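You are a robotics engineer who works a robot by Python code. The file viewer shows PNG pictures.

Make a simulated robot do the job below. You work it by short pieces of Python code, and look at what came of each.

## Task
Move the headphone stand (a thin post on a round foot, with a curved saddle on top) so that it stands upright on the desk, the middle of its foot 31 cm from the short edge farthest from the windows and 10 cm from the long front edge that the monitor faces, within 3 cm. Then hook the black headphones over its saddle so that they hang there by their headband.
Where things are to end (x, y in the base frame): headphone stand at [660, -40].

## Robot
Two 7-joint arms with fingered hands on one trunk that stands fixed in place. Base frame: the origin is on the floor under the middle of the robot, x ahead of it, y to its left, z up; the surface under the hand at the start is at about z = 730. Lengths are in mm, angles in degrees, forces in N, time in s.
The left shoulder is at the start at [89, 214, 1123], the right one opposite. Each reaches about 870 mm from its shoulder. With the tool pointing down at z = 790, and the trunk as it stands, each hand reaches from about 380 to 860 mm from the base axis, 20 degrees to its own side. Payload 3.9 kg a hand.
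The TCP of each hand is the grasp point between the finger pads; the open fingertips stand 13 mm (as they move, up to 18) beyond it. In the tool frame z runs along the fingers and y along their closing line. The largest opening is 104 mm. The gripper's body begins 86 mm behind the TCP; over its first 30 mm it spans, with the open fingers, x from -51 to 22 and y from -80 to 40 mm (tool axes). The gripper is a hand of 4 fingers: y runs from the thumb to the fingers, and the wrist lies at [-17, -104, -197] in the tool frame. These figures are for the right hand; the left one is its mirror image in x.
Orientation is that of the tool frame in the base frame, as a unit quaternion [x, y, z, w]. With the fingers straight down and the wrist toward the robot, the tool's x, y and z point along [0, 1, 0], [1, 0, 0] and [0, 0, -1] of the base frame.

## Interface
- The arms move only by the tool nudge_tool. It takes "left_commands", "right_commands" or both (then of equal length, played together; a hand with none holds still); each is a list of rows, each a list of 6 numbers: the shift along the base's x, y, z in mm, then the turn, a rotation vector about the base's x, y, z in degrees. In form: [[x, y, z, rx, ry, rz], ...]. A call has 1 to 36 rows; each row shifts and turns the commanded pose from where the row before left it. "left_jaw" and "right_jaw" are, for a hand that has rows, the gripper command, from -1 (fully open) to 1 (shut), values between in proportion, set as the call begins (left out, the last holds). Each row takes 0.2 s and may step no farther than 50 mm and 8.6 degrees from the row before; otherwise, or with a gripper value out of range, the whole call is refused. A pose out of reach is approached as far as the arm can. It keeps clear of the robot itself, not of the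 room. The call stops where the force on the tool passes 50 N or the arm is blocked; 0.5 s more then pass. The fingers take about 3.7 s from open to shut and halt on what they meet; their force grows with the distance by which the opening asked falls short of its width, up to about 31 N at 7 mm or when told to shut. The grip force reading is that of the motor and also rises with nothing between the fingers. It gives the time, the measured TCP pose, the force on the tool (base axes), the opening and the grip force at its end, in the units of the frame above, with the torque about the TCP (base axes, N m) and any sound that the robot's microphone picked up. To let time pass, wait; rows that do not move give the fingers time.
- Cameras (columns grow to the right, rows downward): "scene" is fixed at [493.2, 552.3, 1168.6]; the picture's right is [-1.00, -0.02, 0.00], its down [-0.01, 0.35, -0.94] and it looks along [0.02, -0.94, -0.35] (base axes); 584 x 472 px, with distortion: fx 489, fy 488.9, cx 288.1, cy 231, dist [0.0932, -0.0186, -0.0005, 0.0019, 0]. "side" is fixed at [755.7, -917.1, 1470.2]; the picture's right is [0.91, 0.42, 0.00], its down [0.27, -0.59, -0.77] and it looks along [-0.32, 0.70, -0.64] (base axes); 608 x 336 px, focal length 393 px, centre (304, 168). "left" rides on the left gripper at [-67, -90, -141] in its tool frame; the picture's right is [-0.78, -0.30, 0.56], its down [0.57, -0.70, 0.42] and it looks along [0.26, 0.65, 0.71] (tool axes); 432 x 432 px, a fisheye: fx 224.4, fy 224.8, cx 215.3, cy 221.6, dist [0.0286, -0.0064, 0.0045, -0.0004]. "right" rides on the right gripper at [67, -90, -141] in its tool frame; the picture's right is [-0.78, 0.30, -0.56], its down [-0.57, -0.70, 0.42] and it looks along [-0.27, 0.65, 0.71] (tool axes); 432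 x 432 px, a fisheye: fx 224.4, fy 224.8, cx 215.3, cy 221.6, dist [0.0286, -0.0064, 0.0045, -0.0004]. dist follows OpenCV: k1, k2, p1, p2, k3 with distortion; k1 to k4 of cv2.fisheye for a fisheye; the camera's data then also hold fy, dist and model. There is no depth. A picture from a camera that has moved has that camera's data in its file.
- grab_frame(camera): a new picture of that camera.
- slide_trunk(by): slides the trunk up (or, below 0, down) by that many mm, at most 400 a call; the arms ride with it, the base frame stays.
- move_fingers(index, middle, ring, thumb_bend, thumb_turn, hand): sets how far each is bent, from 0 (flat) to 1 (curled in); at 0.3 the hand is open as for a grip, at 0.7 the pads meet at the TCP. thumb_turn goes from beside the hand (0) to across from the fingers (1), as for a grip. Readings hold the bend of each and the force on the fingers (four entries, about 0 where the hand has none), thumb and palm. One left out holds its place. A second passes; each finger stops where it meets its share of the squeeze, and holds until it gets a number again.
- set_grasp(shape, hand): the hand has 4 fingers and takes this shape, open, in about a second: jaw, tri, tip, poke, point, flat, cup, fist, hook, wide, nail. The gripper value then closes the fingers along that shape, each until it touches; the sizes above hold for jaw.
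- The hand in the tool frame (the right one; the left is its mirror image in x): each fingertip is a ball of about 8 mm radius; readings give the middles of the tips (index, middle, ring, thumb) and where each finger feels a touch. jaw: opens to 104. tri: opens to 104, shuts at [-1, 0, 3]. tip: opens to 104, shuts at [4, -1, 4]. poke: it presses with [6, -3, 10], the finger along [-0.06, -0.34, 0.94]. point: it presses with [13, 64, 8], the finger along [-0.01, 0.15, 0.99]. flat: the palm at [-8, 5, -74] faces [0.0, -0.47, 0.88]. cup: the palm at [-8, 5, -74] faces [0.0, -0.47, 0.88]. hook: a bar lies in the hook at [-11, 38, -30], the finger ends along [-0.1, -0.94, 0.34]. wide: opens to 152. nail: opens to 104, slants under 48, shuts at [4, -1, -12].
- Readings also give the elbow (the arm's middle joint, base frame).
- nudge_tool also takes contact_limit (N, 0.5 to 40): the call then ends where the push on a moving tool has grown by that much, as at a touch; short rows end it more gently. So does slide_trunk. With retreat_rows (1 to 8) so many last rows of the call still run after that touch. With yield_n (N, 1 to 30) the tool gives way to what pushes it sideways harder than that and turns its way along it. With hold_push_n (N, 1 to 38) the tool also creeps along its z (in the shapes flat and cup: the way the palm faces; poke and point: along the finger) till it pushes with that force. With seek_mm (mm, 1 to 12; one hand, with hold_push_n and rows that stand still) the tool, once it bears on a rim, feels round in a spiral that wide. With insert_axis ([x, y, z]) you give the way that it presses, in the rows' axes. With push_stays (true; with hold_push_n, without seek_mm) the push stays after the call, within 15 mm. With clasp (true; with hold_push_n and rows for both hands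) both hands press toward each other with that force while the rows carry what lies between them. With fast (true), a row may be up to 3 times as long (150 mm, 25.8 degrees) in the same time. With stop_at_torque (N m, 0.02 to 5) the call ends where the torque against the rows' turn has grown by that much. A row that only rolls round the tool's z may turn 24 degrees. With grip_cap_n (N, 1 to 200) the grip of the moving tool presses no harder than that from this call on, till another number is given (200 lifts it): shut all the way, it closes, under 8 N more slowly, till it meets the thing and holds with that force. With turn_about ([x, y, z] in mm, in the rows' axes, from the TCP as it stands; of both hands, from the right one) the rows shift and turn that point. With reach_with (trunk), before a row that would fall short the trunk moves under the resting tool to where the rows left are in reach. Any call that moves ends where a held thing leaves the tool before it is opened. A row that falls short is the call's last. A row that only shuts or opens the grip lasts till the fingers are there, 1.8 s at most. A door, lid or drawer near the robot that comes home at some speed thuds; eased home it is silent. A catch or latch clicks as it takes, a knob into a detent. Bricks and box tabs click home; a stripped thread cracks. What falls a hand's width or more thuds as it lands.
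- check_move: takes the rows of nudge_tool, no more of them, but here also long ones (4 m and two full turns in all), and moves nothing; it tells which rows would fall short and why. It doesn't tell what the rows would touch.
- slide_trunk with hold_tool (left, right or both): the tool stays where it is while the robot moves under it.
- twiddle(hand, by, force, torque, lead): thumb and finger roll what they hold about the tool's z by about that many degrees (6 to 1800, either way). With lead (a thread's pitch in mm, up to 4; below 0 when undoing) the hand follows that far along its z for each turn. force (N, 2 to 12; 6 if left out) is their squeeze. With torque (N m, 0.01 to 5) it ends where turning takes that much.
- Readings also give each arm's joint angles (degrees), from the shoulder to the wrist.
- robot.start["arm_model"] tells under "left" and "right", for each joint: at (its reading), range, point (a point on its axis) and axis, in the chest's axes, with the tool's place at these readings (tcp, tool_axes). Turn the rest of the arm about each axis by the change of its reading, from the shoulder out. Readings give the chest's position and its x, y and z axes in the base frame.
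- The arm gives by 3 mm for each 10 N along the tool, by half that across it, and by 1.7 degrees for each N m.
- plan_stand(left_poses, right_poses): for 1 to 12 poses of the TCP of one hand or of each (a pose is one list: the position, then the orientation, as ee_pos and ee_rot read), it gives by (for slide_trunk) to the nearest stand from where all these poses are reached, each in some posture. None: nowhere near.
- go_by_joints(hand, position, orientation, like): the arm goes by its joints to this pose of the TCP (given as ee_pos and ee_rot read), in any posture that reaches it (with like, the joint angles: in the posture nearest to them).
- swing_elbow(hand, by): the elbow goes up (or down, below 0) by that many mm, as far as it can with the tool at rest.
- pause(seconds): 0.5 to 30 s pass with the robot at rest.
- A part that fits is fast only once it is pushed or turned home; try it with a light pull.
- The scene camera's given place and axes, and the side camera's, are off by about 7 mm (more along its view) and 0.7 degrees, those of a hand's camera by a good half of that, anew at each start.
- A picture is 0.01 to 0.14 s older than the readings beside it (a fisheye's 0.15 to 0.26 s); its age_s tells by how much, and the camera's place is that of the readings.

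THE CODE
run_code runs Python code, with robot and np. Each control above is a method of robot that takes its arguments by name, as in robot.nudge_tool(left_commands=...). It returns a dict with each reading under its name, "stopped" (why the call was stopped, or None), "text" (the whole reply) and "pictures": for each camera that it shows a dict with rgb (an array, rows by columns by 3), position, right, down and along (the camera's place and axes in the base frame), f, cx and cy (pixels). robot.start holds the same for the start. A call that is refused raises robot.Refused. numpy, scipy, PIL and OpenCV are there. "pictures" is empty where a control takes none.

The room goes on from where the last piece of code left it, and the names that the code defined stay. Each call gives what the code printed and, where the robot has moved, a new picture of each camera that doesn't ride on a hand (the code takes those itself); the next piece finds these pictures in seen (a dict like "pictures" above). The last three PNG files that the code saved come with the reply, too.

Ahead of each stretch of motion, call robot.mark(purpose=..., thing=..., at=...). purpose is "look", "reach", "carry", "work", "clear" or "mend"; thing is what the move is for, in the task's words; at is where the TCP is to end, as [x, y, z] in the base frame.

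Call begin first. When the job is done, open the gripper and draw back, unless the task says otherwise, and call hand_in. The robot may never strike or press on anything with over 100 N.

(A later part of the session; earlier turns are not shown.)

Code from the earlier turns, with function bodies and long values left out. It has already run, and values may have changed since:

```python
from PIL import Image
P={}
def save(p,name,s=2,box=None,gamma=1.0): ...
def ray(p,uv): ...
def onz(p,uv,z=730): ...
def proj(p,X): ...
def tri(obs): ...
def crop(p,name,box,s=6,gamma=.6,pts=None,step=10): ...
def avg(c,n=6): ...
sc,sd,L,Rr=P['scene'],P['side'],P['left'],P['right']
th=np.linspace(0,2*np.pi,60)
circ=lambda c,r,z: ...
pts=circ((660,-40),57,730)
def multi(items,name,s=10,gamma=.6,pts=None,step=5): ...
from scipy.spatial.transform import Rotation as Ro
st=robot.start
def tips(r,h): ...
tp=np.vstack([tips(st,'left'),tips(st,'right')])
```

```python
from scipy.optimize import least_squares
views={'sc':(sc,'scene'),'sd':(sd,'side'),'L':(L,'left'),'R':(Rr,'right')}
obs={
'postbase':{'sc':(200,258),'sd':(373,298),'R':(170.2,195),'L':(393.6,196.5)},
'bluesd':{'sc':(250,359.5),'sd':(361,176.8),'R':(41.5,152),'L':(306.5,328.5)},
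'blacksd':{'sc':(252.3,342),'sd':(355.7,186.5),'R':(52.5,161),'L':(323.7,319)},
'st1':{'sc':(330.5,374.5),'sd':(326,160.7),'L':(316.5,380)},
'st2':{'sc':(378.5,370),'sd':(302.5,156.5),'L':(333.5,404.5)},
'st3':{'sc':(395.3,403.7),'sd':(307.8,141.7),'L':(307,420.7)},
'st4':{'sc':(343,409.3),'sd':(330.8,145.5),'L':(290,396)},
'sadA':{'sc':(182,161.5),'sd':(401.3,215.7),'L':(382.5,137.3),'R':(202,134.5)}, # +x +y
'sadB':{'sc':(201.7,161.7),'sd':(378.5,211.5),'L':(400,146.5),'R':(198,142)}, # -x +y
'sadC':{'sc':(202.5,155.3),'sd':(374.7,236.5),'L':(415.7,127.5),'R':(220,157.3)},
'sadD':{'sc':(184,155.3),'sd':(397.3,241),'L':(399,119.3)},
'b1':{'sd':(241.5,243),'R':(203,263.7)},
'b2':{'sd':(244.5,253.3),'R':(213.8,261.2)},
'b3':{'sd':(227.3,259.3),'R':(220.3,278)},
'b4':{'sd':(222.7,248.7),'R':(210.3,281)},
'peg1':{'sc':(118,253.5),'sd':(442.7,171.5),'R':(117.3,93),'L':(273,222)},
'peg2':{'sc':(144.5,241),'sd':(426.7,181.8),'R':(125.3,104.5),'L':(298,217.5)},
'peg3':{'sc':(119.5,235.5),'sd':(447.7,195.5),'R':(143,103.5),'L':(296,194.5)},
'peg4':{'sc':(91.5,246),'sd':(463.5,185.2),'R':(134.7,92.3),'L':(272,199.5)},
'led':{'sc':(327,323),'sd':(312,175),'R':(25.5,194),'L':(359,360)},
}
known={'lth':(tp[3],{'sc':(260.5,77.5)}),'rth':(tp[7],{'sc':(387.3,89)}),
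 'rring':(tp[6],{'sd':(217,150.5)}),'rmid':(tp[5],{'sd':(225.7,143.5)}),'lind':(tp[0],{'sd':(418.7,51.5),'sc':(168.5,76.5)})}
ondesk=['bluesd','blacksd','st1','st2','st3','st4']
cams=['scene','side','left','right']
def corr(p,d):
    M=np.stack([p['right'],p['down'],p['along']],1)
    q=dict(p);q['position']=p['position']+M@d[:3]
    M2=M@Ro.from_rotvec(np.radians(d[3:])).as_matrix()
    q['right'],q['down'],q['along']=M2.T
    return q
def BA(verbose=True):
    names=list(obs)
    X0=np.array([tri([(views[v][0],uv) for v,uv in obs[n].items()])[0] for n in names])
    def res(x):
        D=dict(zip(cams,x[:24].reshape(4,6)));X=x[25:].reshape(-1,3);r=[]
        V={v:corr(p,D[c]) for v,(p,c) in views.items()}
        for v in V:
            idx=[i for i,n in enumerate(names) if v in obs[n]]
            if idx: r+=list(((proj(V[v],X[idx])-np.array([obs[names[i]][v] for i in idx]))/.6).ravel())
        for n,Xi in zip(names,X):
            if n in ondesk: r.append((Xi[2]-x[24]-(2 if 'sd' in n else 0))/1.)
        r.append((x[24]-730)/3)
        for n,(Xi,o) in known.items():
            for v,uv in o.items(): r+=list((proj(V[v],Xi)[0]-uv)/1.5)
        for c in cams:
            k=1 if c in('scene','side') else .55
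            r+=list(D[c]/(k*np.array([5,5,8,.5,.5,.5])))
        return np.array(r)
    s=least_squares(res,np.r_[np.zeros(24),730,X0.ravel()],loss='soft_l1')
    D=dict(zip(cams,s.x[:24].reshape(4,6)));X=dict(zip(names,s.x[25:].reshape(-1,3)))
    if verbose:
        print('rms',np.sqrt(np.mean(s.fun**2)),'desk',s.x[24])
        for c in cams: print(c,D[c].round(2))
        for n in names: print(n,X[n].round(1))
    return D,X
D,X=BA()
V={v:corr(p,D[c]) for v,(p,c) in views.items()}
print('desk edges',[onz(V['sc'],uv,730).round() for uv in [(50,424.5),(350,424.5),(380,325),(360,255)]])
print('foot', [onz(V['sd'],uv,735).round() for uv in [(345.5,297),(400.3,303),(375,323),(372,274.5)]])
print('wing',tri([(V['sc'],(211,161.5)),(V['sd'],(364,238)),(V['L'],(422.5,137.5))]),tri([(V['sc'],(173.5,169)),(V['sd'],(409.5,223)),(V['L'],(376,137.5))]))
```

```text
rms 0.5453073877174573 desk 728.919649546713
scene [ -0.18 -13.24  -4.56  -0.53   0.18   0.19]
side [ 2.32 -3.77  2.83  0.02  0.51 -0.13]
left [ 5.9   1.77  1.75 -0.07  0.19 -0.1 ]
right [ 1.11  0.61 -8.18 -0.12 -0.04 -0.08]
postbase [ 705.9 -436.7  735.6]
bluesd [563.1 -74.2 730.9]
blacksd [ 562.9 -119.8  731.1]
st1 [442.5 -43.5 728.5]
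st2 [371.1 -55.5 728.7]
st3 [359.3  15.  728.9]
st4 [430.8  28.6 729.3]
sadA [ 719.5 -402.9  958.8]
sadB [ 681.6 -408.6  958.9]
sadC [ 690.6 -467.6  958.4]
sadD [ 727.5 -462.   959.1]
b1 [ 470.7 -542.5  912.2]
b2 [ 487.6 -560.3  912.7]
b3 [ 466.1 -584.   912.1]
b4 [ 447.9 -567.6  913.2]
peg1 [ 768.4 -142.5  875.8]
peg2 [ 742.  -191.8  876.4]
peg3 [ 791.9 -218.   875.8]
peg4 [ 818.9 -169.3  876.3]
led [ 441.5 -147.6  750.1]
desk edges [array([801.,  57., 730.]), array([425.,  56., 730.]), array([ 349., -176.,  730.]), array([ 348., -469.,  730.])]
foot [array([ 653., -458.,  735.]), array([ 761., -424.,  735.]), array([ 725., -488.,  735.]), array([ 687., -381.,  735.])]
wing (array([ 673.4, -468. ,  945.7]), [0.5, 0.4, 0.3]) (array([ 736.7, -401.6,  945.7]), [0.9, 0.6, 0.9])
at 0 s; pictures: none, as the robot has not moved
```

```python
R0=Ro.from_matrix(np.array([[0,1,0],[1,0,0],[0,0,-1.]]).T)
def Ry(yaw): return Ro.from_euler('z',yaw,degrees=True)*R0
last=dict(st)
def rows_long(r,h,wps):
    p=np.array(r[h+'_ee_pos']);R=Ro.from_quat(r[h+'_ee_rot']);out=[]
    for q,Q in wps:
        out.append(list(np.array(q)-p)+list(np.degrees((Q*R.inv()).as_rotvec())));p=np.array(q,float);R=Q
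    return [[float(v) for v in o] for o in out]
for nm,(y1,y2,y3) in {'A':(-81.5,20,20),'B':(8.5,-35,55)}.items():
    a=np.radians(y3)
    w=[((705,-435,1020),Ry(y1)),((705,-435,942),Ry(y1)),((700,-430,1050),Ry(y1)),((625,-200,1050),Ry((y1+y2)/2)),((660,-40,1020),Ry(y2)),((660,-40,942),Ry(y2)),((660,-40,1020),Ry(y2)),
       ((468,-564,990),Ry(-42)),((468,-564,907),Ry(-42)),((468,-564,1030),Ry(-42)),((660-110*np.cos(a),-40-110*np.sin(a),1000),Ry(y3)),((660,-40,990),Ry(y3)),((660,-40,962),Ry(y3))]
    print(nm,robot.check_move(right_commands=rows_long(st,'right',w))['text'])
print(robot.check_move(left_commands=rows_long(st,'left',[((400,260,1180),Ry(0))]))['text'])
```

```text
A right hand would fall short: row 4, 5, 6, 7, 8, 12, 13 (row 4: the arm would meet the other arm; short by 9.0 mm and 2.0 degrees; the last pose is in reach with the trunk moved by 100.0 mm; with reach_with the robot looks for a place from which the rows are in reach)
right fingertips at the last pose, as now bent (base frame): [[711.0, -8.0, 961.0], [720.0, -29.0, 960.0], [727.0, -52.0, 964.0], [603.0, -60.0, 963.0]]
B right hand would fall short: row 5, 6, 7, 8, 12, 13 (row 5: the arm would meet the other arm; short by 134.0 mm and 17.0 degrees; the last pose is in reach with the trunk moved by 100.0 mm; with reach_with the robot looks for a place from which the rows are in reach)
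right fingertips at the last pose, as now bent (base frame): [[684.0, 16.0, 961.0], [703.0, 3.0, 960.0], [722.0, -11.0, 964.0], [625.0, -88.0, 963.0]]
every row is in reach
left fingertips at the last pose, as now bent (base frame): [[458.0, 248.0, 1178.0], [459.0, 271.0, 1177.0], [459.0, 295.0, 1181.0], [339.0, 260.0, 1180.0]]
at 0 s; pictures: scene, side
```

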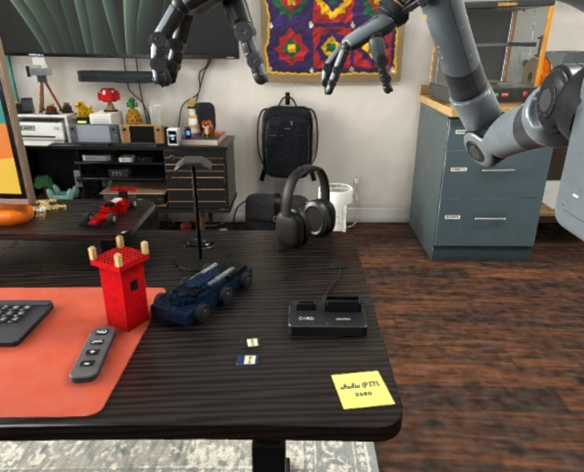

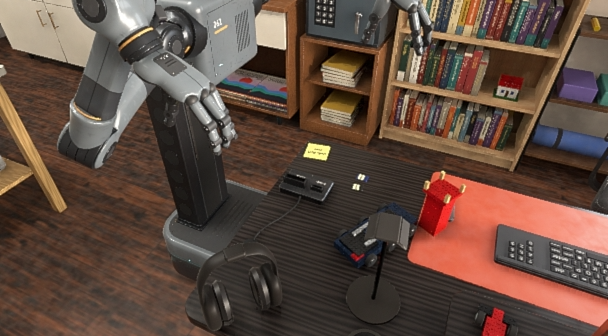

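```python
for nm,(y1,y2,y3) in {'A':(-81.5,10,10),'A2':(-81.5,-20,-20),'B':(8.5,-35,55),'B2':(8.5,-50,40)}.items():
    a=np.radians(y3)
    w=[((705,-435,1020),Ry(y1)),((705,-435,942),Ry(y1)),((700,-430,1050),Ry(y1)),((625,-200,1050),Ry((y1+y2)/2)),((660,-40,1020),Ry(y2)),((660,-40,942),Ry(y2)),((660,-40,1020),Ry(y2)),
       ((468,-564,990),Ry(-42)),((468,-564,907),Ry(-42)),((468,-564,1000),Ry(-42)),((660-110*np.cos(a),-40-110*np.sin(a),1000),Ry(y3)),((660,-40,990),Ry(y3)),((660,-40,962),Ry(y3))]
    lw=[((400,300,1140),Ry(0))]*len(w)
    print(nm,robot.check_move(right_commands=rows_long(st,'right',w),left_commands=rows_long(st,'left',lw))['text'])
```

```text
A every row is in reach
left fingertips at the last pose, as now bent (base frame): [[458.0, 288.0, 1138.0], [459.0, 311.0, 1137.0], [459.0, 335.0, 1141.0], [339.0, 300.0, 1140.0]]
right fingertips at the last pose, as now bent (base frame): [[716.0, -17.0, 961.0], [721.0, -40.0, 960.0], [724.0, -64.0, 964.0], [601.0, -50.0, 963.0]]
A2 every row is in reach
left fingertips at the last pose, as now bent (base frame): [[458.0, 288.0, 1138.0], [459.0, 311.0, 1137.0], [459.0, 335.0, 1141.0], [339.0, 300.0, 1140.0]]
right fingertips at the last pose, as now bent (base frame): [[719.0, -48.0, 961.0], [712.0, -70.0, 960.0], [703.0, -92.0, 964.0], [603.0, -19.0, 963.0]]
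B every row is in reach
left fingertips at the last pose, as now bent (base frame): [[458.0, 288.0, 1138.0], [459.0, 311.0, 1137.0], [459.0, 335.0, 1141.0], [339.0, 300.0, 1140.0]]
right fingertips at the last pose, as now bent (base frame): [[684.0, 16.0, 961.0], [703.0, 3.0, 960.0], [722.0, -11.0, 964.0], [625.0, -88.0, 963.0]]
B2 every row is in reach
left fingertips at the last pose, as now bent (base frame): [[458.0, 288.0, 1138.0], [459.0, 311.0, 1137.0], [459.0, 335.0, 1141.0], [339.0, 300.0, 1140.0]]
right fingertips at the last pose, as now bent (base frame): [[697.0, 8.0, 961.0], [713.0, -9.0, 960.0], [728.0, -28.0, 964.0], [614.0, -78.0, 963.0]]
at 0 s; pictures: scene, side
```

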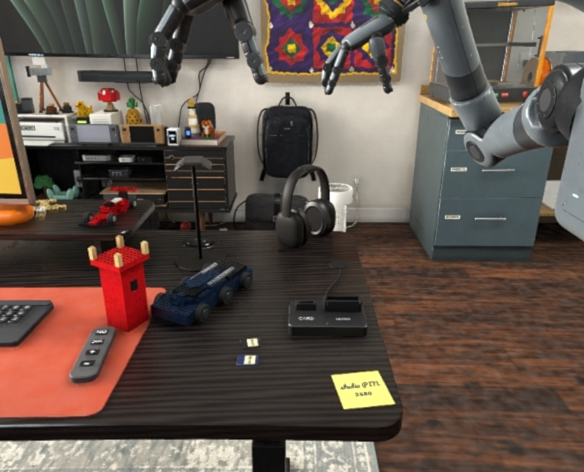

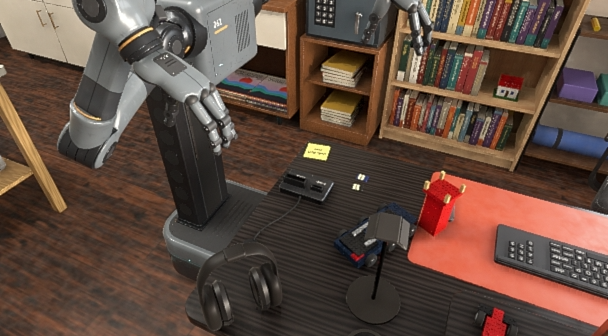

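```python
from scipy.spatial.transform import Slerp
cmd={h:(np.array(st[h+'_ee_pos'],float),Ro.from_quat(st[h+'_ee_rot'])) for h in('left','right')}
def path(h,wps,n=None,step=36,astep=6,blend=50):
    ps=[cmd[h][0]]+[np.array(w[0],float) for w in wps];Rs=[cmd[h][1]]+[w[1] for w in wps]
    d=[max(np.linalg.norm(ps[i+1]-ps[i]),np.degrees((Rs[i+1]*Rs[i].inv()).magnitude())*step/astep,1e-3) for i in range(len(wps))]
    s=np.r_[0,np.cumsum(d)]
    rv=np.array([(R*Rs[0].inv()).as_rotvec() for R in Rs]);Q=np.hstack([np.array(ps),rv])
    def lin(u): return np.array([np.interp(u,s,Q[:,k]) for k in range(6)]).T
    def at(u):
        b=min(blend,u,s[-1]-u); return lin(np.linspace(u-b,u+b,21)).mean(0)
    if n is None: n=int(np.ceil(s[-1]/step))+2
    v=np.minimum(1,np.minimum(np.arange(1,n+1),np.arange(n,0,-1))/3.);u=np.r_[0,np.cumsum(v)]/v.sum()*s[-1]
    q=[at(min(x,s[-1])) for x in u];rows=[]
    for a,b in zip(q[:-1],q[1:]):
        rows.append([float(x) for x in np.r_[b[:3]-a[:3],np.degrees((Ro.from_rotvec(b[3:])*Ro.from_rotvec(a[3:]).inv()).as_rotvec())]])
    return rows
def show(r,h='right'):
    print('t',r['time'],'stopped',r['stopped'])
    for k in ['ee_pos','ee_rot','ft_force','wrist_torque','grip_width','gripper_force','finger forces','fingertips','joint angles']: print('  ',k,np.array(r[h+'_'+k]).tolist())
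    for k in r:
        if k not in st and k!='pictures': print('  ',k,r[k])
def go(right=None,left=None,n=None,step=36,astep=6,blend=50,**kw):
    global last
    W={h:w for h,w in(('right',right),('left',left)) if w}
    if n is None: n=max(len(path(h,w,None,step,astep,blend)) for h,w in W.items())
    r=robot.nudge_tool(**{h+'_commands':path(h,w,n,step,astep,blend) for h,w in W.items()},**kw)
    for h,w in W.items():
        cmd[h]=(np.array(w[-1][0],float),w[-1][1]) if not r['stopped'] else (np.array(r[h+'_ee_pos'],float),Ro.from_quat(r[h+'_ee_rot']))
    last=r;show(r);return r
robot.mark(purpose='reach',thing='headphone stand',at=[704,-431,938])
r=go(right=[((640,-440,1040),Ry(7)),((704,-431,995),Ry(8.5))],left=[((400,300,1140),Ry(-30))])
print(r['left_ee_pos'],r['chest position'])
def standpts(c,yaw,ztop=959):
    a=np.radians(yaw);e=np.array([np.cos(a),np.sin(a),0]);f=np.array([-e[1],e[0],0]);o=np.array([c[0],c[1],ztop],float)
    p=[o+e*i+f*j+[0,0,k] for i,k in[(-36,-13),(-19,0),(19,0),(36,-13)] for j in np.linspace(-30,30,5)]
    p+=[o-[0,0,k] for k in np.linspace(10,223.5,12)]
    return np.vstack([p,circ(c,56,ztop-223.5)[::2]])
R1=avg('right',3);L1=avg('left',3)
crop(corr(R1,D['right']),'a.png',(40,150,300,410),s=4,pts=standpts((705,-436),8.5))
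crop(corr(L1,D['left']),'b.png',(0,0,432,432),s=2,pts=standpts((660,-40),-35),step=40)
```

```text
t 4.1 stopped None
   ee_pos [695.1, -431.8, 1003.1]
   ee_rot [0.655, 0.756, -0.002, -0.003]
   ft_force [0.6, -0.2, -0.2]
   wrist_torque [-0.01, 0.02, -0.01]
   grip_width 103.7
   gripper_force 0.0
   finger forces [0.1, 0.0, 0.0, 0.0, 0.0, 0.0]
   fingertips [[11.9, 58.7, 3.4], [-11.4, 60.1, 4.1], [-35.3, 59.3, -0.2], [0.2, -59.4, 0.7]]
   joint angles [54.2, 65.0, -24.7, 75.1, 70.3, -76.5, 4.5]
   left hand out of reach, approached as far as the arm can row 14 (row 14: joint 7 at its end (1 is at the shoulder); short by 21.0 mm and 2.0 degrees)
   left joints allow a turn about the tool's z of [0.0, -60.0]
   right joints allow a turn about the tool's z of [110.0, -40.0]
[412.1, 270.0, 1141.8] [-0.1, 0.4, 1094.7]
at 4 s; pictures: scene, side, a.png, b.png
```

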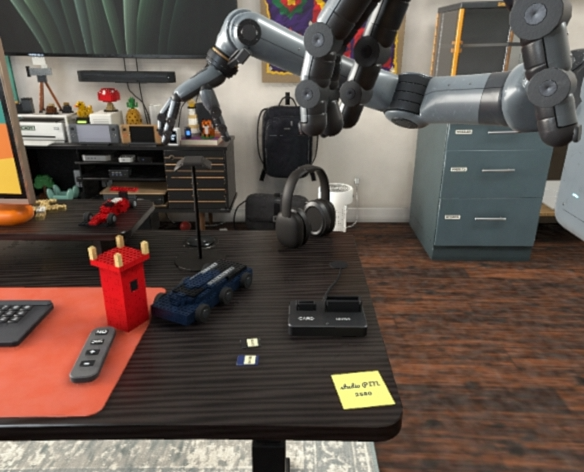

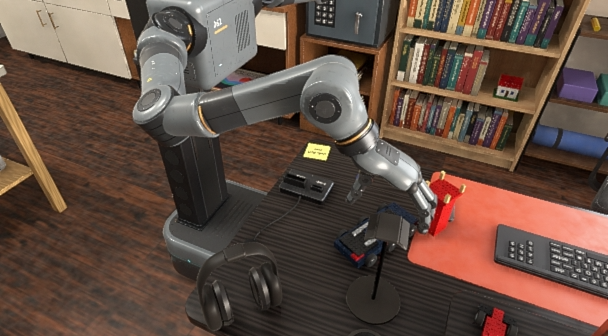

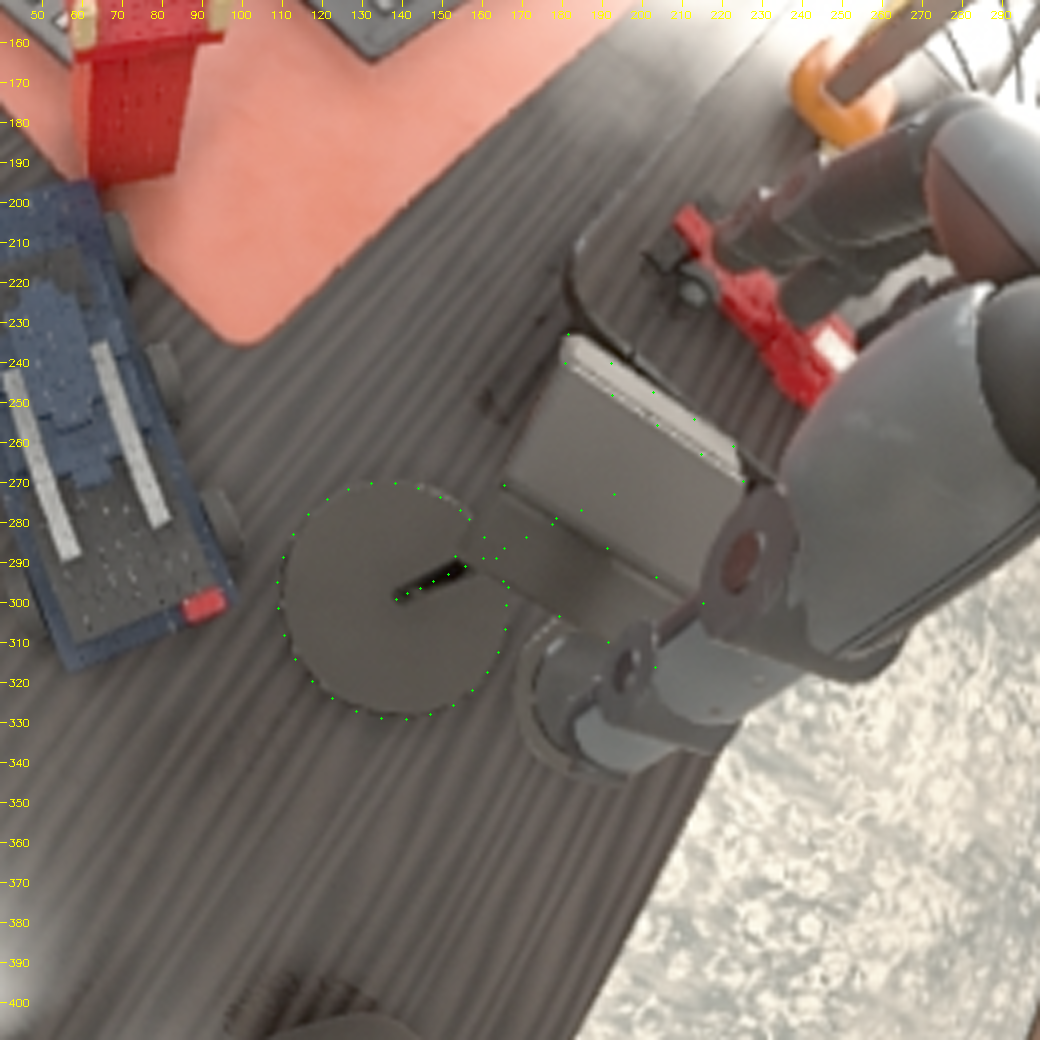

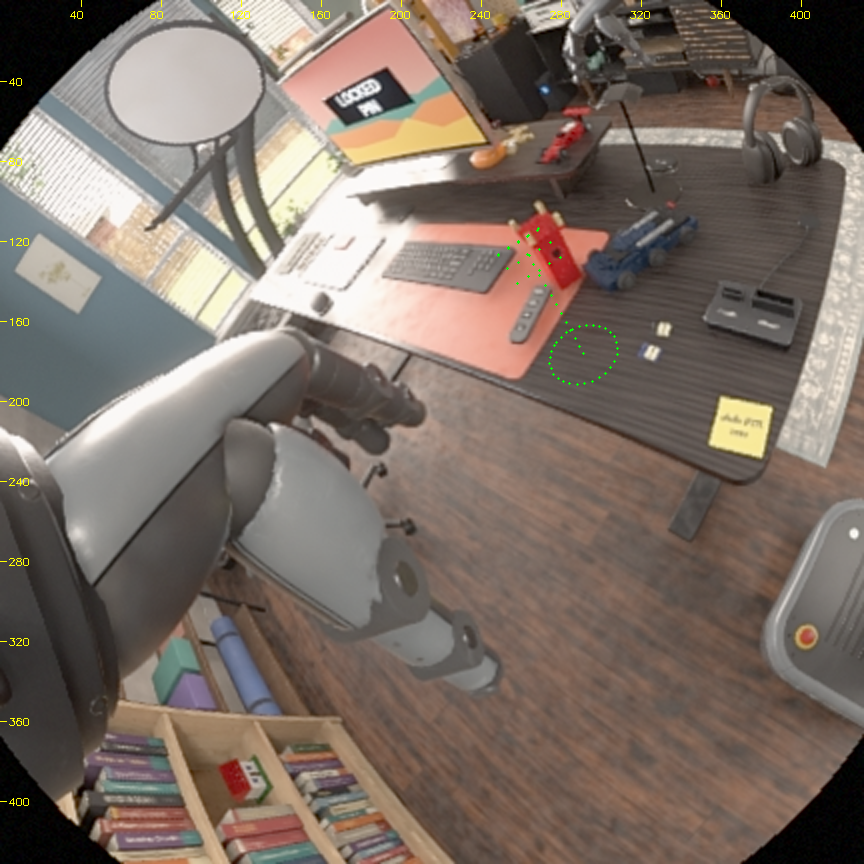

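```python
def sync(r):
    for h in('left','right'): cmd[h]=(np.array(r[h+'_ee_pos'],float),Ro.from_quat(r[h+'_ee_rot']))
sync(last)
print(robot.check_move(right_commands=[[0]*6])['text'],tips(last,'right').round())
r=go(right=[((704.3,-431,985),Ry(8.5)),((704.3,-431,939),Ry(8.5))],step=20,blend=15,right_jaw=-0.85)
assert not r['stopped']
r=robot.nudge_tool(right_commands=[[0]*6]*2,right_jaw=1,grip_cap_n=22);show(r);last=r
R2=avg('right',3)
crop(corr(R2,D['right']),'a.png',(100,150,330,380),s=4,pts=standpts((705,-436),8.5))
crop(corr(avg('scene',3),D['scene']),'b.png',(130,100,260,280),s=5,pts=standpts((705,-436),8.5))
```

```text
every row is in reach
right fingertips at the last pose, as now bent (base frame): [[753.0, -411.0, 999.0], [758.0, -433.0, 998.0], [761.0, -457.0, 1002.0], [637.0, -440.0, 1001.0]] [[ 751. -412.  999.]
 [ 756. -435.  999.]
 [ 759. -458. 1003.]
 [ 636. -440. 1003.]]
t 5.6 stopped None
   ee_pos [705.8, -430.7, 936.8]
   ee_rot [0.652, 0.759, 0.002, 0.001]
   ft_force [-0.6, -0.1, -0.2]
   wrist_torque [0.0, -0.01, -0.01]
   grip_width 94.2
   gripper_force 0.0
   finger forces [0.0, 0.0, 0.1, 0.1, 0.1, 0.0]
   fingertips [[11.8, 53.5, 3.5], [-10.9, 55.9, 4.3], [-33.9, 55.2, -0.4], [-0.1, -57.2, 2.1]]
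   joint angles [48.6, 62.0, -25.6, 74.3, 67.8, -69.4, 3.3]
   right joints allow a turn about the tool's z of [110.0, -40.0]
t 9.1 stopped None
   ee_pos [705.6, -430.8, 936.9]
   ee_rot [0.652, 0.759, 0.002, 0.001]
   ft_force [0.0, 0.3, -0.5]
   wrist_torque [0.02, 0.02, 0.03]
   grip_width 62.5
   gripper_force 22.1
   finger forces [8.8, 9.6, 4.1, 0.0, 22.0, 0.0]
   fingertips [[11.4, 43.7, 4.7], [-10.7, 30.8, 3.9], [-32.8, 35.9, -0.3], [0.1, -36.7, 3.2]]
   joint angles [48.5, 62.1, -25.5, 74.5, 67.9, -69.5, 3.4]
   left_mean force [-0.06, -0.09, 0.11]
   right_mean force [-0.01, -0.05, 0.01]
   right_touch [[11.8, 39.2, -10.9], [-11.6, 39.5, -11.8], [-32.4, 37.1, -9.6], [0.9, -35.7, -12.9]]
   right joints allow a turn about the tool's z of [110.0, -40.0]
at 9 s; pictures: scene, side, a.png, b.png
```

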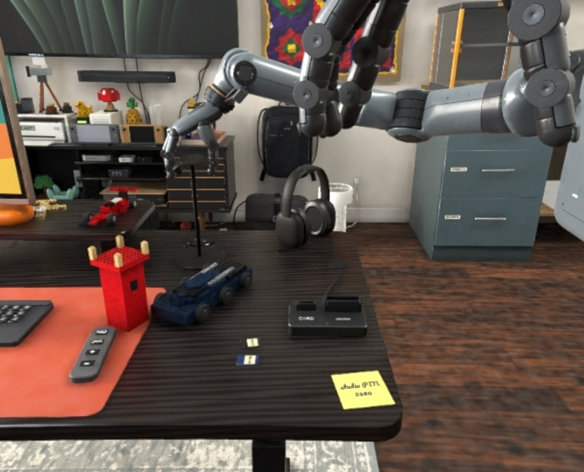

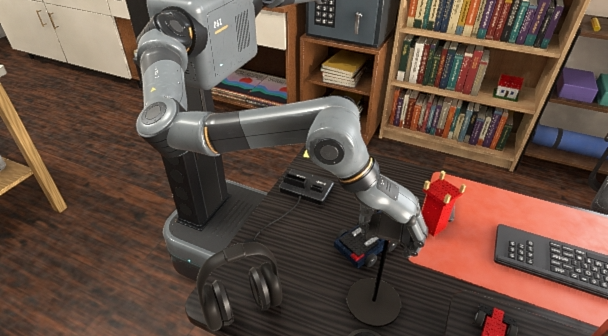

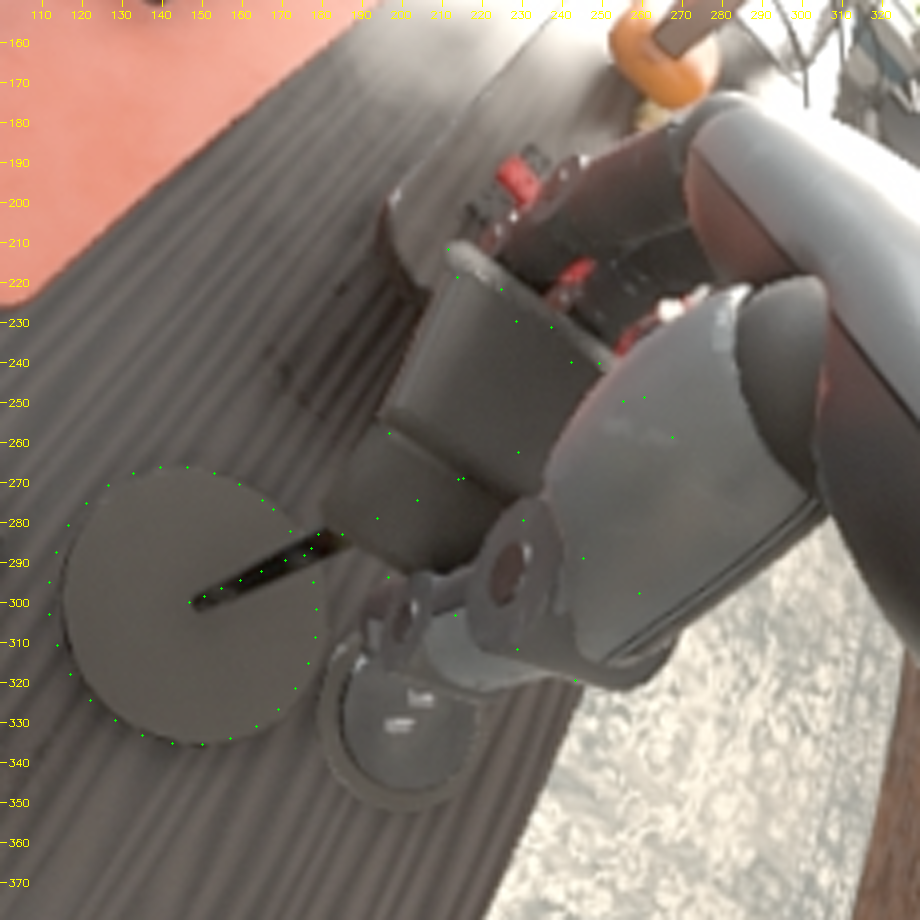

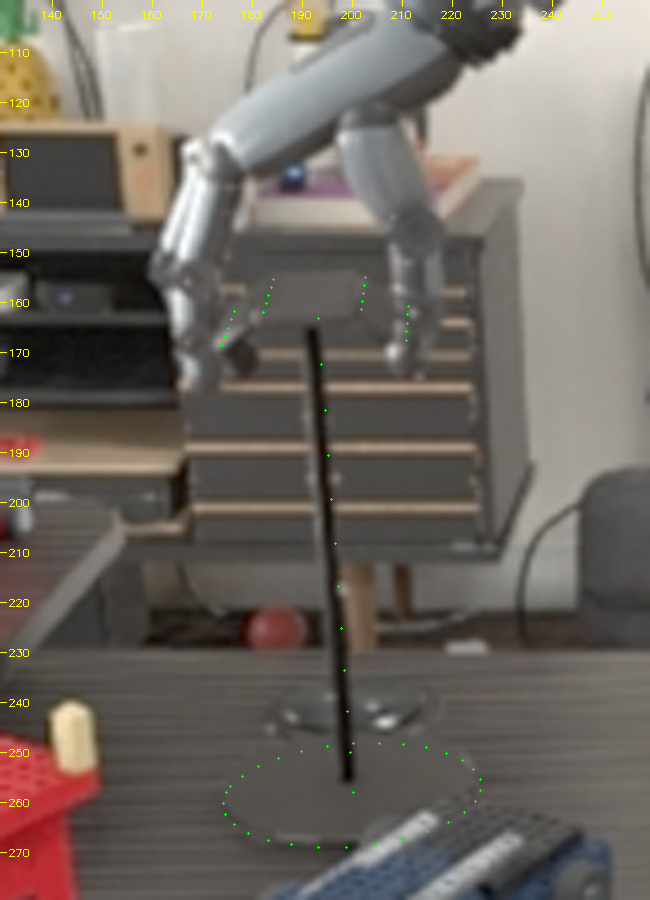

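```python
cmd['right']=(np.array(last['right_ee_pos'],float),Ry(8.7))
robot.mark(purpose='carry',thing='headphone stand',at=[663,-35,937])
r=go(right=[((705.6,-430.8,1000),Ry(8.7)),((698,-420,1050),Ry(7))],step=24,blend=30)
R3=avg('right',3);S3=avg('scene',3);D3=avg('side',3)
pp=standpts((698,-426),7,959+113)
crop(corr(R3,D['right']),'a.png',(100,150,330,380),s=4,pts=pp)
multi([(corr(S3,D['scene']),(130,50,260,240)),(corr(D3,D['side']),(330,130,450,320))],'b.png',s=5,pts=pp,step=10)
```

```text
t 11.8 stopped None
   ee_pos [699.6, -418.6, 1052.2]
   ee_rot [0.664, 0.747, 0.003, 0.003]
   ft_force [-0.5, -0.5, -5.0]
   wrist_torque [0.04, -0.03, 0.02]
   grip_width 60.7
   gripper_force 21.4
   finger forces [9.6, 11.9, 0.1, 0.0, 21.9, 0.1]
   fingertips [[11.4, 43.7, 4.7], [-10.7, 30.8, 3.9], [-31.7, 34.3, 0.2], [0.1, -34.4, 2.6]]
   joint angles [59.9, 64.0, -24.2, 74.2, 68.4, -81.3, 6.9]
   right_touch [[10.9, 40.0, -11.3], [-10.4, 39.7, -13.9], None, [0.1, -34.9, -15.4]]
   right joints allow a turn about the tool's z of [110.0, -40.0]
at 12 s; pictures: scene, side, a.png, b.png
```

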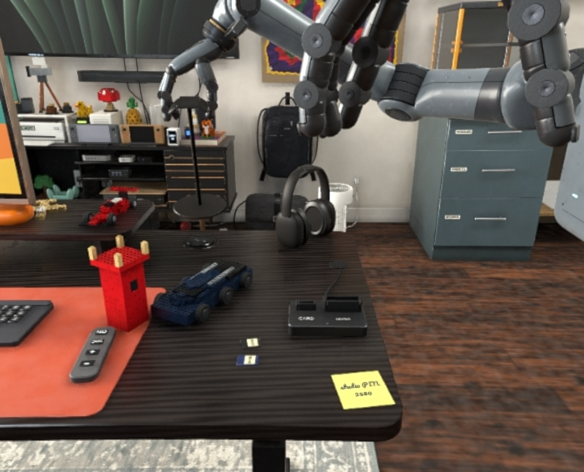

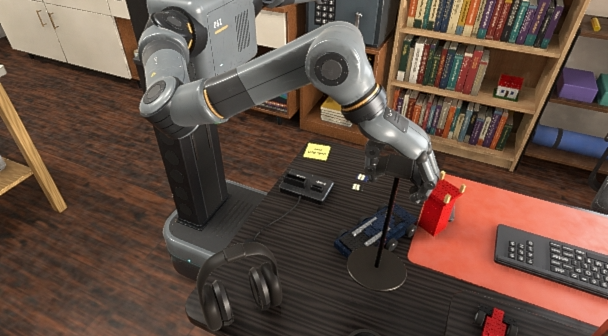

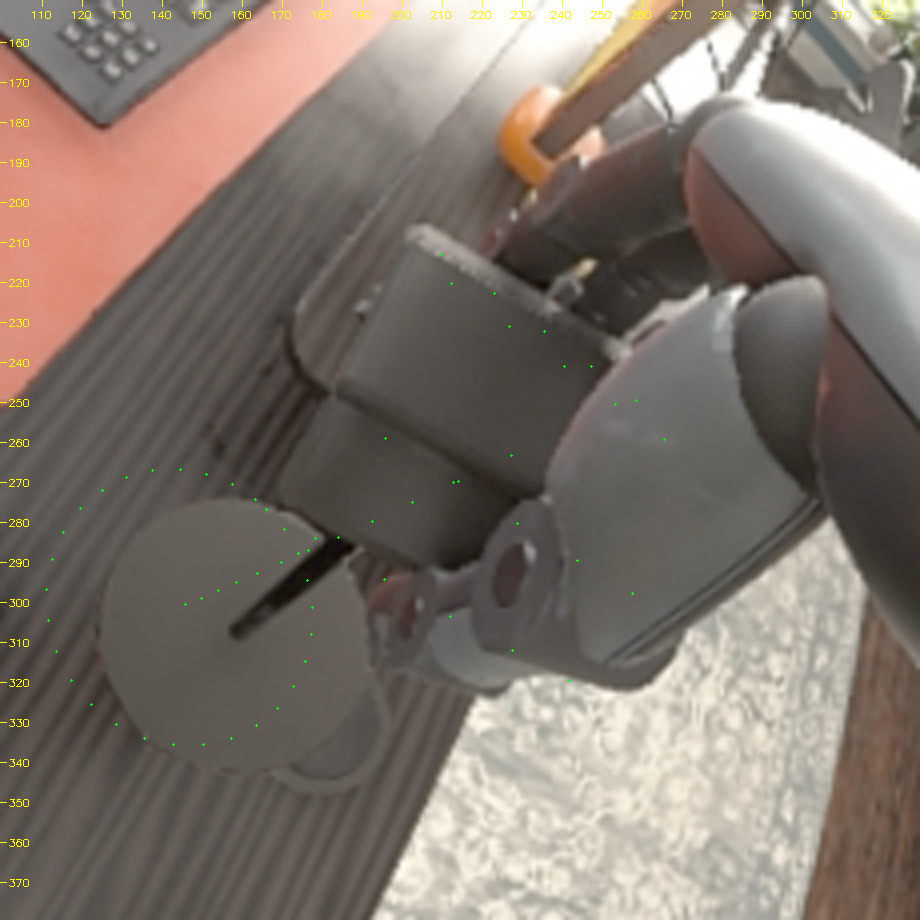

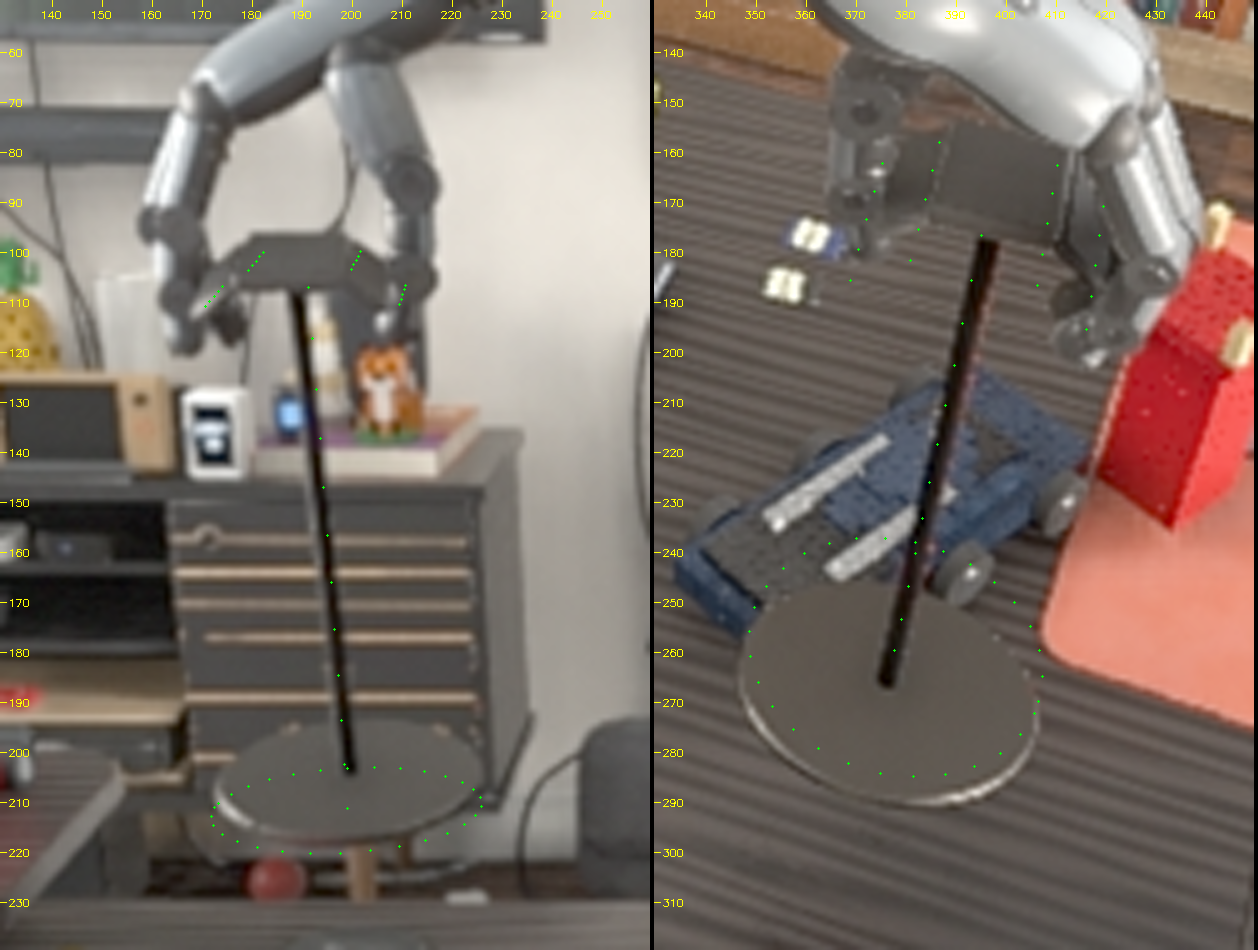

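```python
r3,s3,d3=corr(R3,D['right']),corr(S3,D['scene']),corr(D3,D['side'])
def fitstand(ob,x0):
    def res(x):
        R=Ro.from_rotvec(np.radians(x[3:]))
        return np.concatenate([proj(p,x[:3]+R.apply(m))[0]-uv for p,m,uv in ob])
    s=least_squares(res,np.array(x0,float),loss='soft_l1');print('res',s.fun.round(1));return s.x[:3],Ro.from_rotvec(np.radians(s.x[3:]))
base=(0,0,-223.5)
ob=[(r3,base,(158.3,307.3)),(s3,base,(199.3,203.8)),(d3,base,(376,266)),
(r3,(-19,30,0),(183.5,246)),(r3,(19,30,0),(201,208)),(r3,(-36,30,-13),(168,272)),
(d3,(-19,30,0),(388.5,153)),(d3,(-19,-30,0),(384.5,172)),(d3,(19,-30,0),(409,176)),
(s3,(19,30,0),(178.5,96.5)),(s3,(-19,30,0),(199,96.5))]
so,sR=fitstand(ob,[698,-426,1072,0,0,7])
print(so,sR.as_matrix().round(3),so+sR.apply(base))
hp,hR=np.array(last['right_ee_pos']),Ro.from_quat(last['right_ee_rot'])
rel_p=hR.inv().apply(so-hp);rel_R=hR.inv()*sR
print(rel_p,rel_R.apply([0,0,1]))
def hand_for_stand(top,yaw):
    Rs=Ro.from_euler('z',yaw,degrees=True);Rh=Rs*rel_R.inv();return np.array(top)-Rh.apply(rel_p),Rh
w=[hand_for_stand((628,-270,1072),-10),hand_for_stand((622,-130,1072),-28),hand_for_stand((655,-45,1050),-40),hand_for_stand((660,-40,990),-40)]
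print([x[0].round() for x in w])
print(robot.check_move(right_commands=path('right',w,step=26))['text'])
```

```text
res [ 0.3 -0.5  0.5  0.1  0.  -1.1 -0.1 -0.1  0.8  0.2 -0.1  1.4  0.3 -0.6
 -0.1 -1.5  0.6 -0.3 -1.   6.6 -0.6  6.3]
[ 698.07873    -412.87778718 1078.93767995] [[ 0.993 -0.122 -0.006]
 [ 0.121  0.981  0.15 ]
 [-0.012 -0.15   0.989]] [ 699.5093573  -446.43653356  857.97611351]
[  5.84777285  -0.61325056 -26.74675658] [ 0.14937306  0.01962582 -0.98858612]
[array([ 629., -272., 1045.]), array([ 622., -132., 1045.]), array([ 655.,  -47., 1023.]), array([660., -42., 963.])]
every row is in reach
right fingertips at the last pose, as now bent (base frame): [[701.0, -62.0, 962.0], [677.0, -70.0, 959.0], [665.0, -88.0, 960.0], [634.0, -19.0, 960.0]]
at 12 s; pictures: scene, side
```

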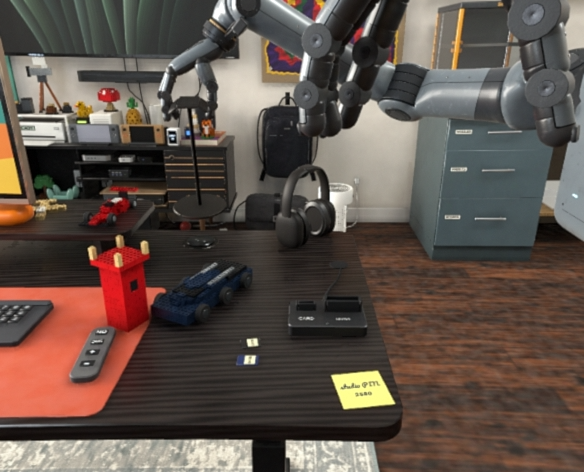

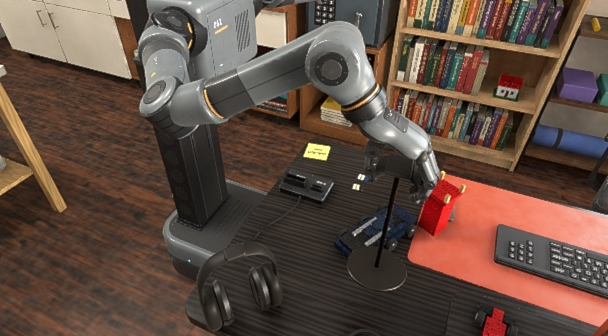

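```python
w=[hand_for_stand((628,-270,1075),-12),hand_for_stand((622,-130,1075),-32),hand_for_stand((655,-45,1050),-45),hand_for_stand((660,-40,985),-45)]
a=np.radians(45)
later=[hand_for_stand((660,-40,959),-45),hand_for_stand((660,-40,1040),-45),((468,-564,990),Ry(-42)),((468,-564,907),Ry(-42)),((468,-564,1000),Ry(-42)),((660-110*np.cos(a),-40-110*np.sin(a),1000),Ry(45)),((660,-40,990),Ry(45)),((660,-40,962),Ry(45)),((660,-40,1040),Ry(45))]
t=robot.check_move(right_commands=rows_long(last,'right',w+later))['text'];print(t)
assert 'every row' in t
sync(last)
r=go(right=w,step=26,astep=5,blend=45)
R4,S4,D4,L4=[corr(avg(c,3),D[c]) for c in('right','scene','side','left')]
pp=standpts((660,-40),-45,985)
crop(R4,'a.png',(100,150,330,380),s=4,pts=pp)
multi([(S4,(100,160,260,410)),(D4,(360,20,480,210))],'b.png',s=4,pts=pp,step=10)
```

```text
every row is in reach
right fingertips at the last pose, as now bent (base frame): [[682.0, -2.0, 1034.0], [689.0, -27.0, 1035.0], [706.0, -39.0, 1039.0], [634.0, -66.0, 1036.0]]
t 17.0 stopped None
   ee_pos [658.7, -44.3, 956.4]
   ee_rot [0.921, 0.382, 0.071, -0.02]
   ft_force [-0.1, 0.0, -5.4]
   wrist_torque [0.04, 0.01, 0.03]
   grip_width 60.8
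   gripper_force 22.1
   finger forces [9.0, 11.4, 0.0, 0.0, 21.6, 0.0]
   fingertips [[11.1, 44.3, 6.1], [-10.7, 30.8, 3.9], [-33.3, 35.7, -0.5], [0.1, -34.4, 2.6]]
   joint angles [77.9, 35.7, -65.8, 93.4, 46.4, -103.4, 113.5]
   right_touch [[11.1, 39.8, -10.5], [-11.4, 39.6, -14.7], None, [-0.7, -34.7, -14.0]]
   right joints allow a turn about the tool's z of [80.0, -180.0]
at 17 s; pictures: scene, side, a.png, b.png
```

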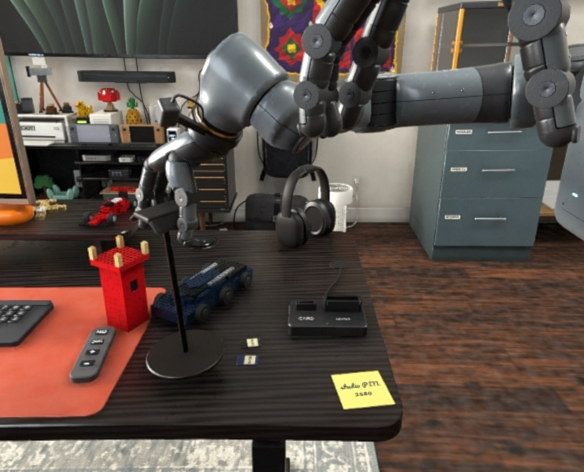

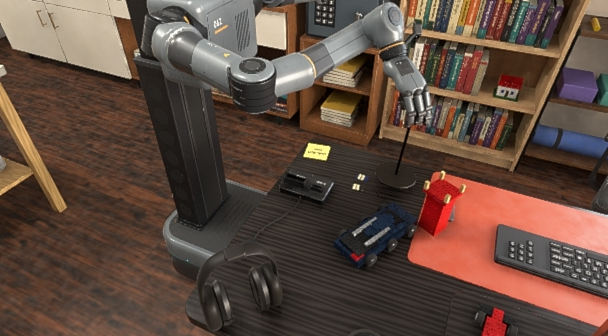

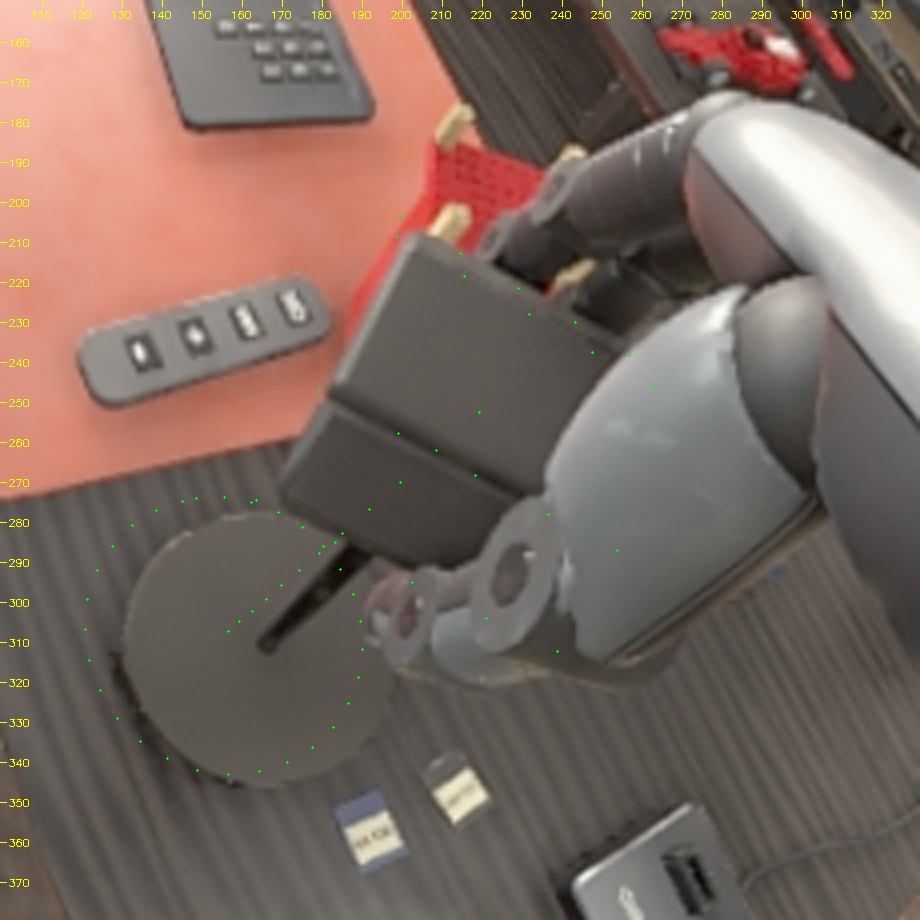

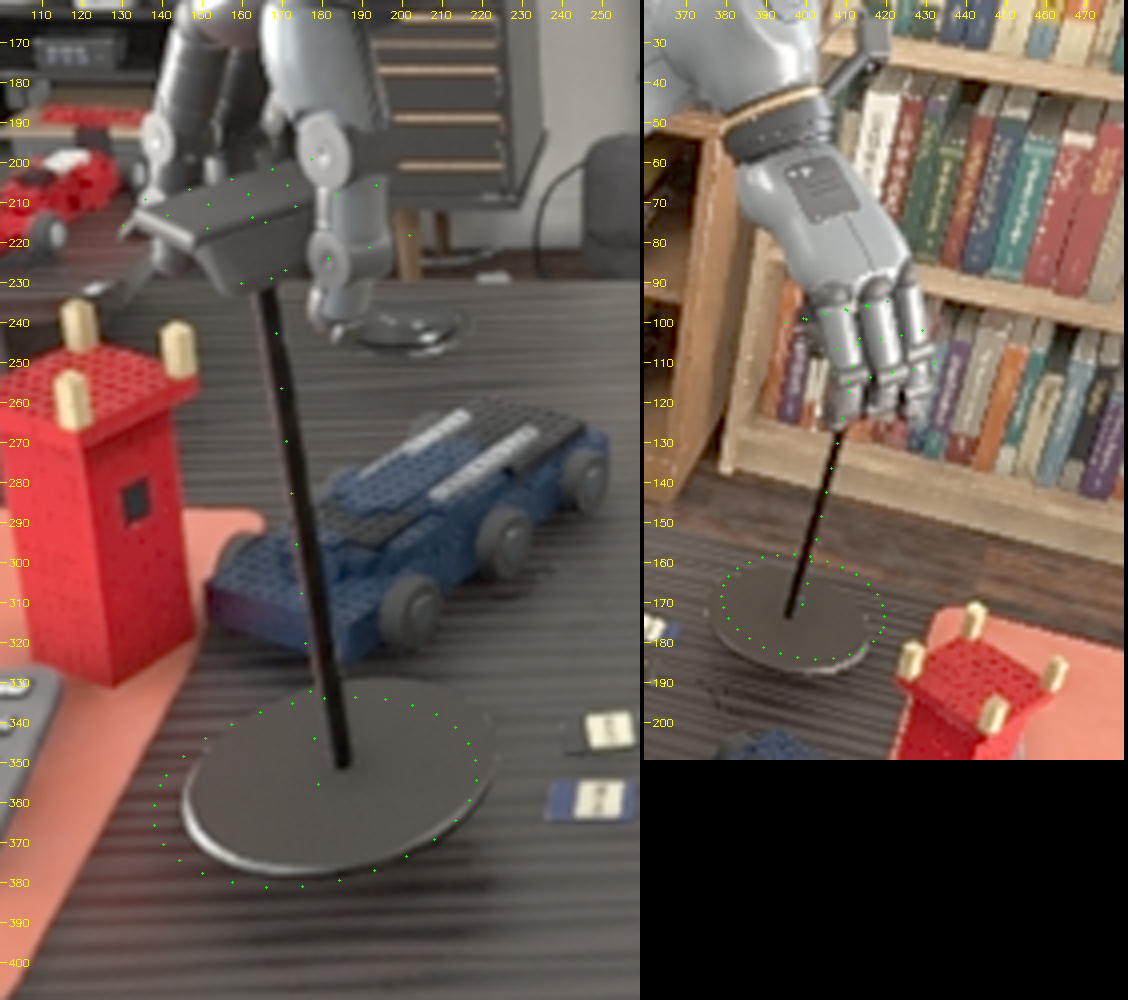

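```python
ob=[(R4,base,(166,311)),(S4,base,(185,351)),(D4,base,(395.7,173.5)),
(R4,(-19,30,0),(182,248.5)),(R4,(19,30,0),(201,209)),(R4,(-36,30,-13),(168.5,272.5)),
(S4,(-19,30,0),(148.5,217.5)),(S4,(19,30,0),(133.5,211)),(S4,(-36,30,-13),(156.5,232))]
so,sR=fitstand(ob,[660,-40,985,0,0,-45])
print(so,sR.as_matrix().round(3),so+sR.apply(base))
hp,hR=np.array(last['right_ee_pos']),Ro.from_quat(last['right_ee_rot'])
rel_p=hR.inv().apply(so-hp);rel_R=hR.inv()*sR
sync(last)
r=go(right=[hand_for_stand((660,-39,969),-45)],n=4)
r=go(right=[hand_for_stand((660,-39,955),-45)],n=8,contact_limit=5)
R5,S5,D5=[corr(avg(c,3),D[c]) for c in('right','scene','side')]
pp=standpts((660,-40),-45,959)
crop(R5,'a.png',(100,150,330,380),s=4,pts=pp)
multi([(S5,(100,160,260,410)),(D5,(360,20,480,210))],'b.png',s=4,pts=pp,step=10)
```

```text
res [-0.4 -1.9  1.   0.1 -0.3 -0.1  0.1 -3.4 -0.3 -0.6 -0.7 -0.1  2.4  0.9
  2.1  0.1  3.3 -0.2]
[662.14565583 -44.23293048 982.92996603] [[ 0.705  0.708  0.04 ]
 [-0.709  0.704  0.041]
 [ 0.001 -0.058  0.998]] [653.16686365 -53.50785585 759.80308049]
t 18.3 stopped None
   ee_pos [658.4, -39.0, 942.0]
   ee_rot [0.92, 0.379, 0.095, -0.031]
   ft_force [0.0, 0.6, -4.8]
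   wrist_torque [0.03, 0.01, -0.01]
   grip_width 61.1
   gripper_force 21.5
   finger forces [8.6, 11.3, 0.0, 0.0, 21.3, 0.0]
   fingertips [[11.1, 44.3, 6.1], [-10.7, 30.8, 3.9], [-31.9, 34.5, -0.6], [0.1, -34.4, 2.6]]
   joint angles [75.5, 36.0, -66.1, 95.5, 43.7, -101.1, 116.4]
   right_touch [[11.1, 39.9, -10.3], [-11.4, 40.3, -14.9], None, [0.2, -35.4, -13.6]]
   right joints allow a turn about the tool's z of [90.0, -190.0]
t 20.6 stopped stopped in row 8 (right hand): the force on the tool changed by as much as was asked; the commanded pose now lies on the row's line, as far along as the tool got
   ee_pos [655.1, -36.2, 933.3]
   ee_rot [0.92, 0.379, 0.096, -0.031]
   ft_force [-0.9, -0.7, -4.3]
   wrist_torque [0.03, 0.0, 0.01]
   grip_width 60.9
   gripper_force 21.9
   finger forces [8.7, 10.4, 0.0, 0.0, 20.5, 0.1]
   fingertips [[11.1, 44.3, 6.1], [-10.7, 30.8, 3.9], [-32.9, 36.0, 0.2], [0.1, -34.4, 2.6]]
   joint angles [74.6, 35.7, -66.5, 95.7, 42.8, -100.7, 117.0]
   right_touch [[10.9, 40.4, -10.2], [-11.3, 39.8, -14.7], None, [-0.2, -34.9, -15.0]]
   right joints allow a turn about the tool's z of [80.0, -190.0]
   stopped in row 8 (right hand) the force on the tool changed by as much as was asked; the commanded pose now lies on the row's line, as far along as the tool got
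at 21 s; pictures: scene, side, a.png, b.png
```

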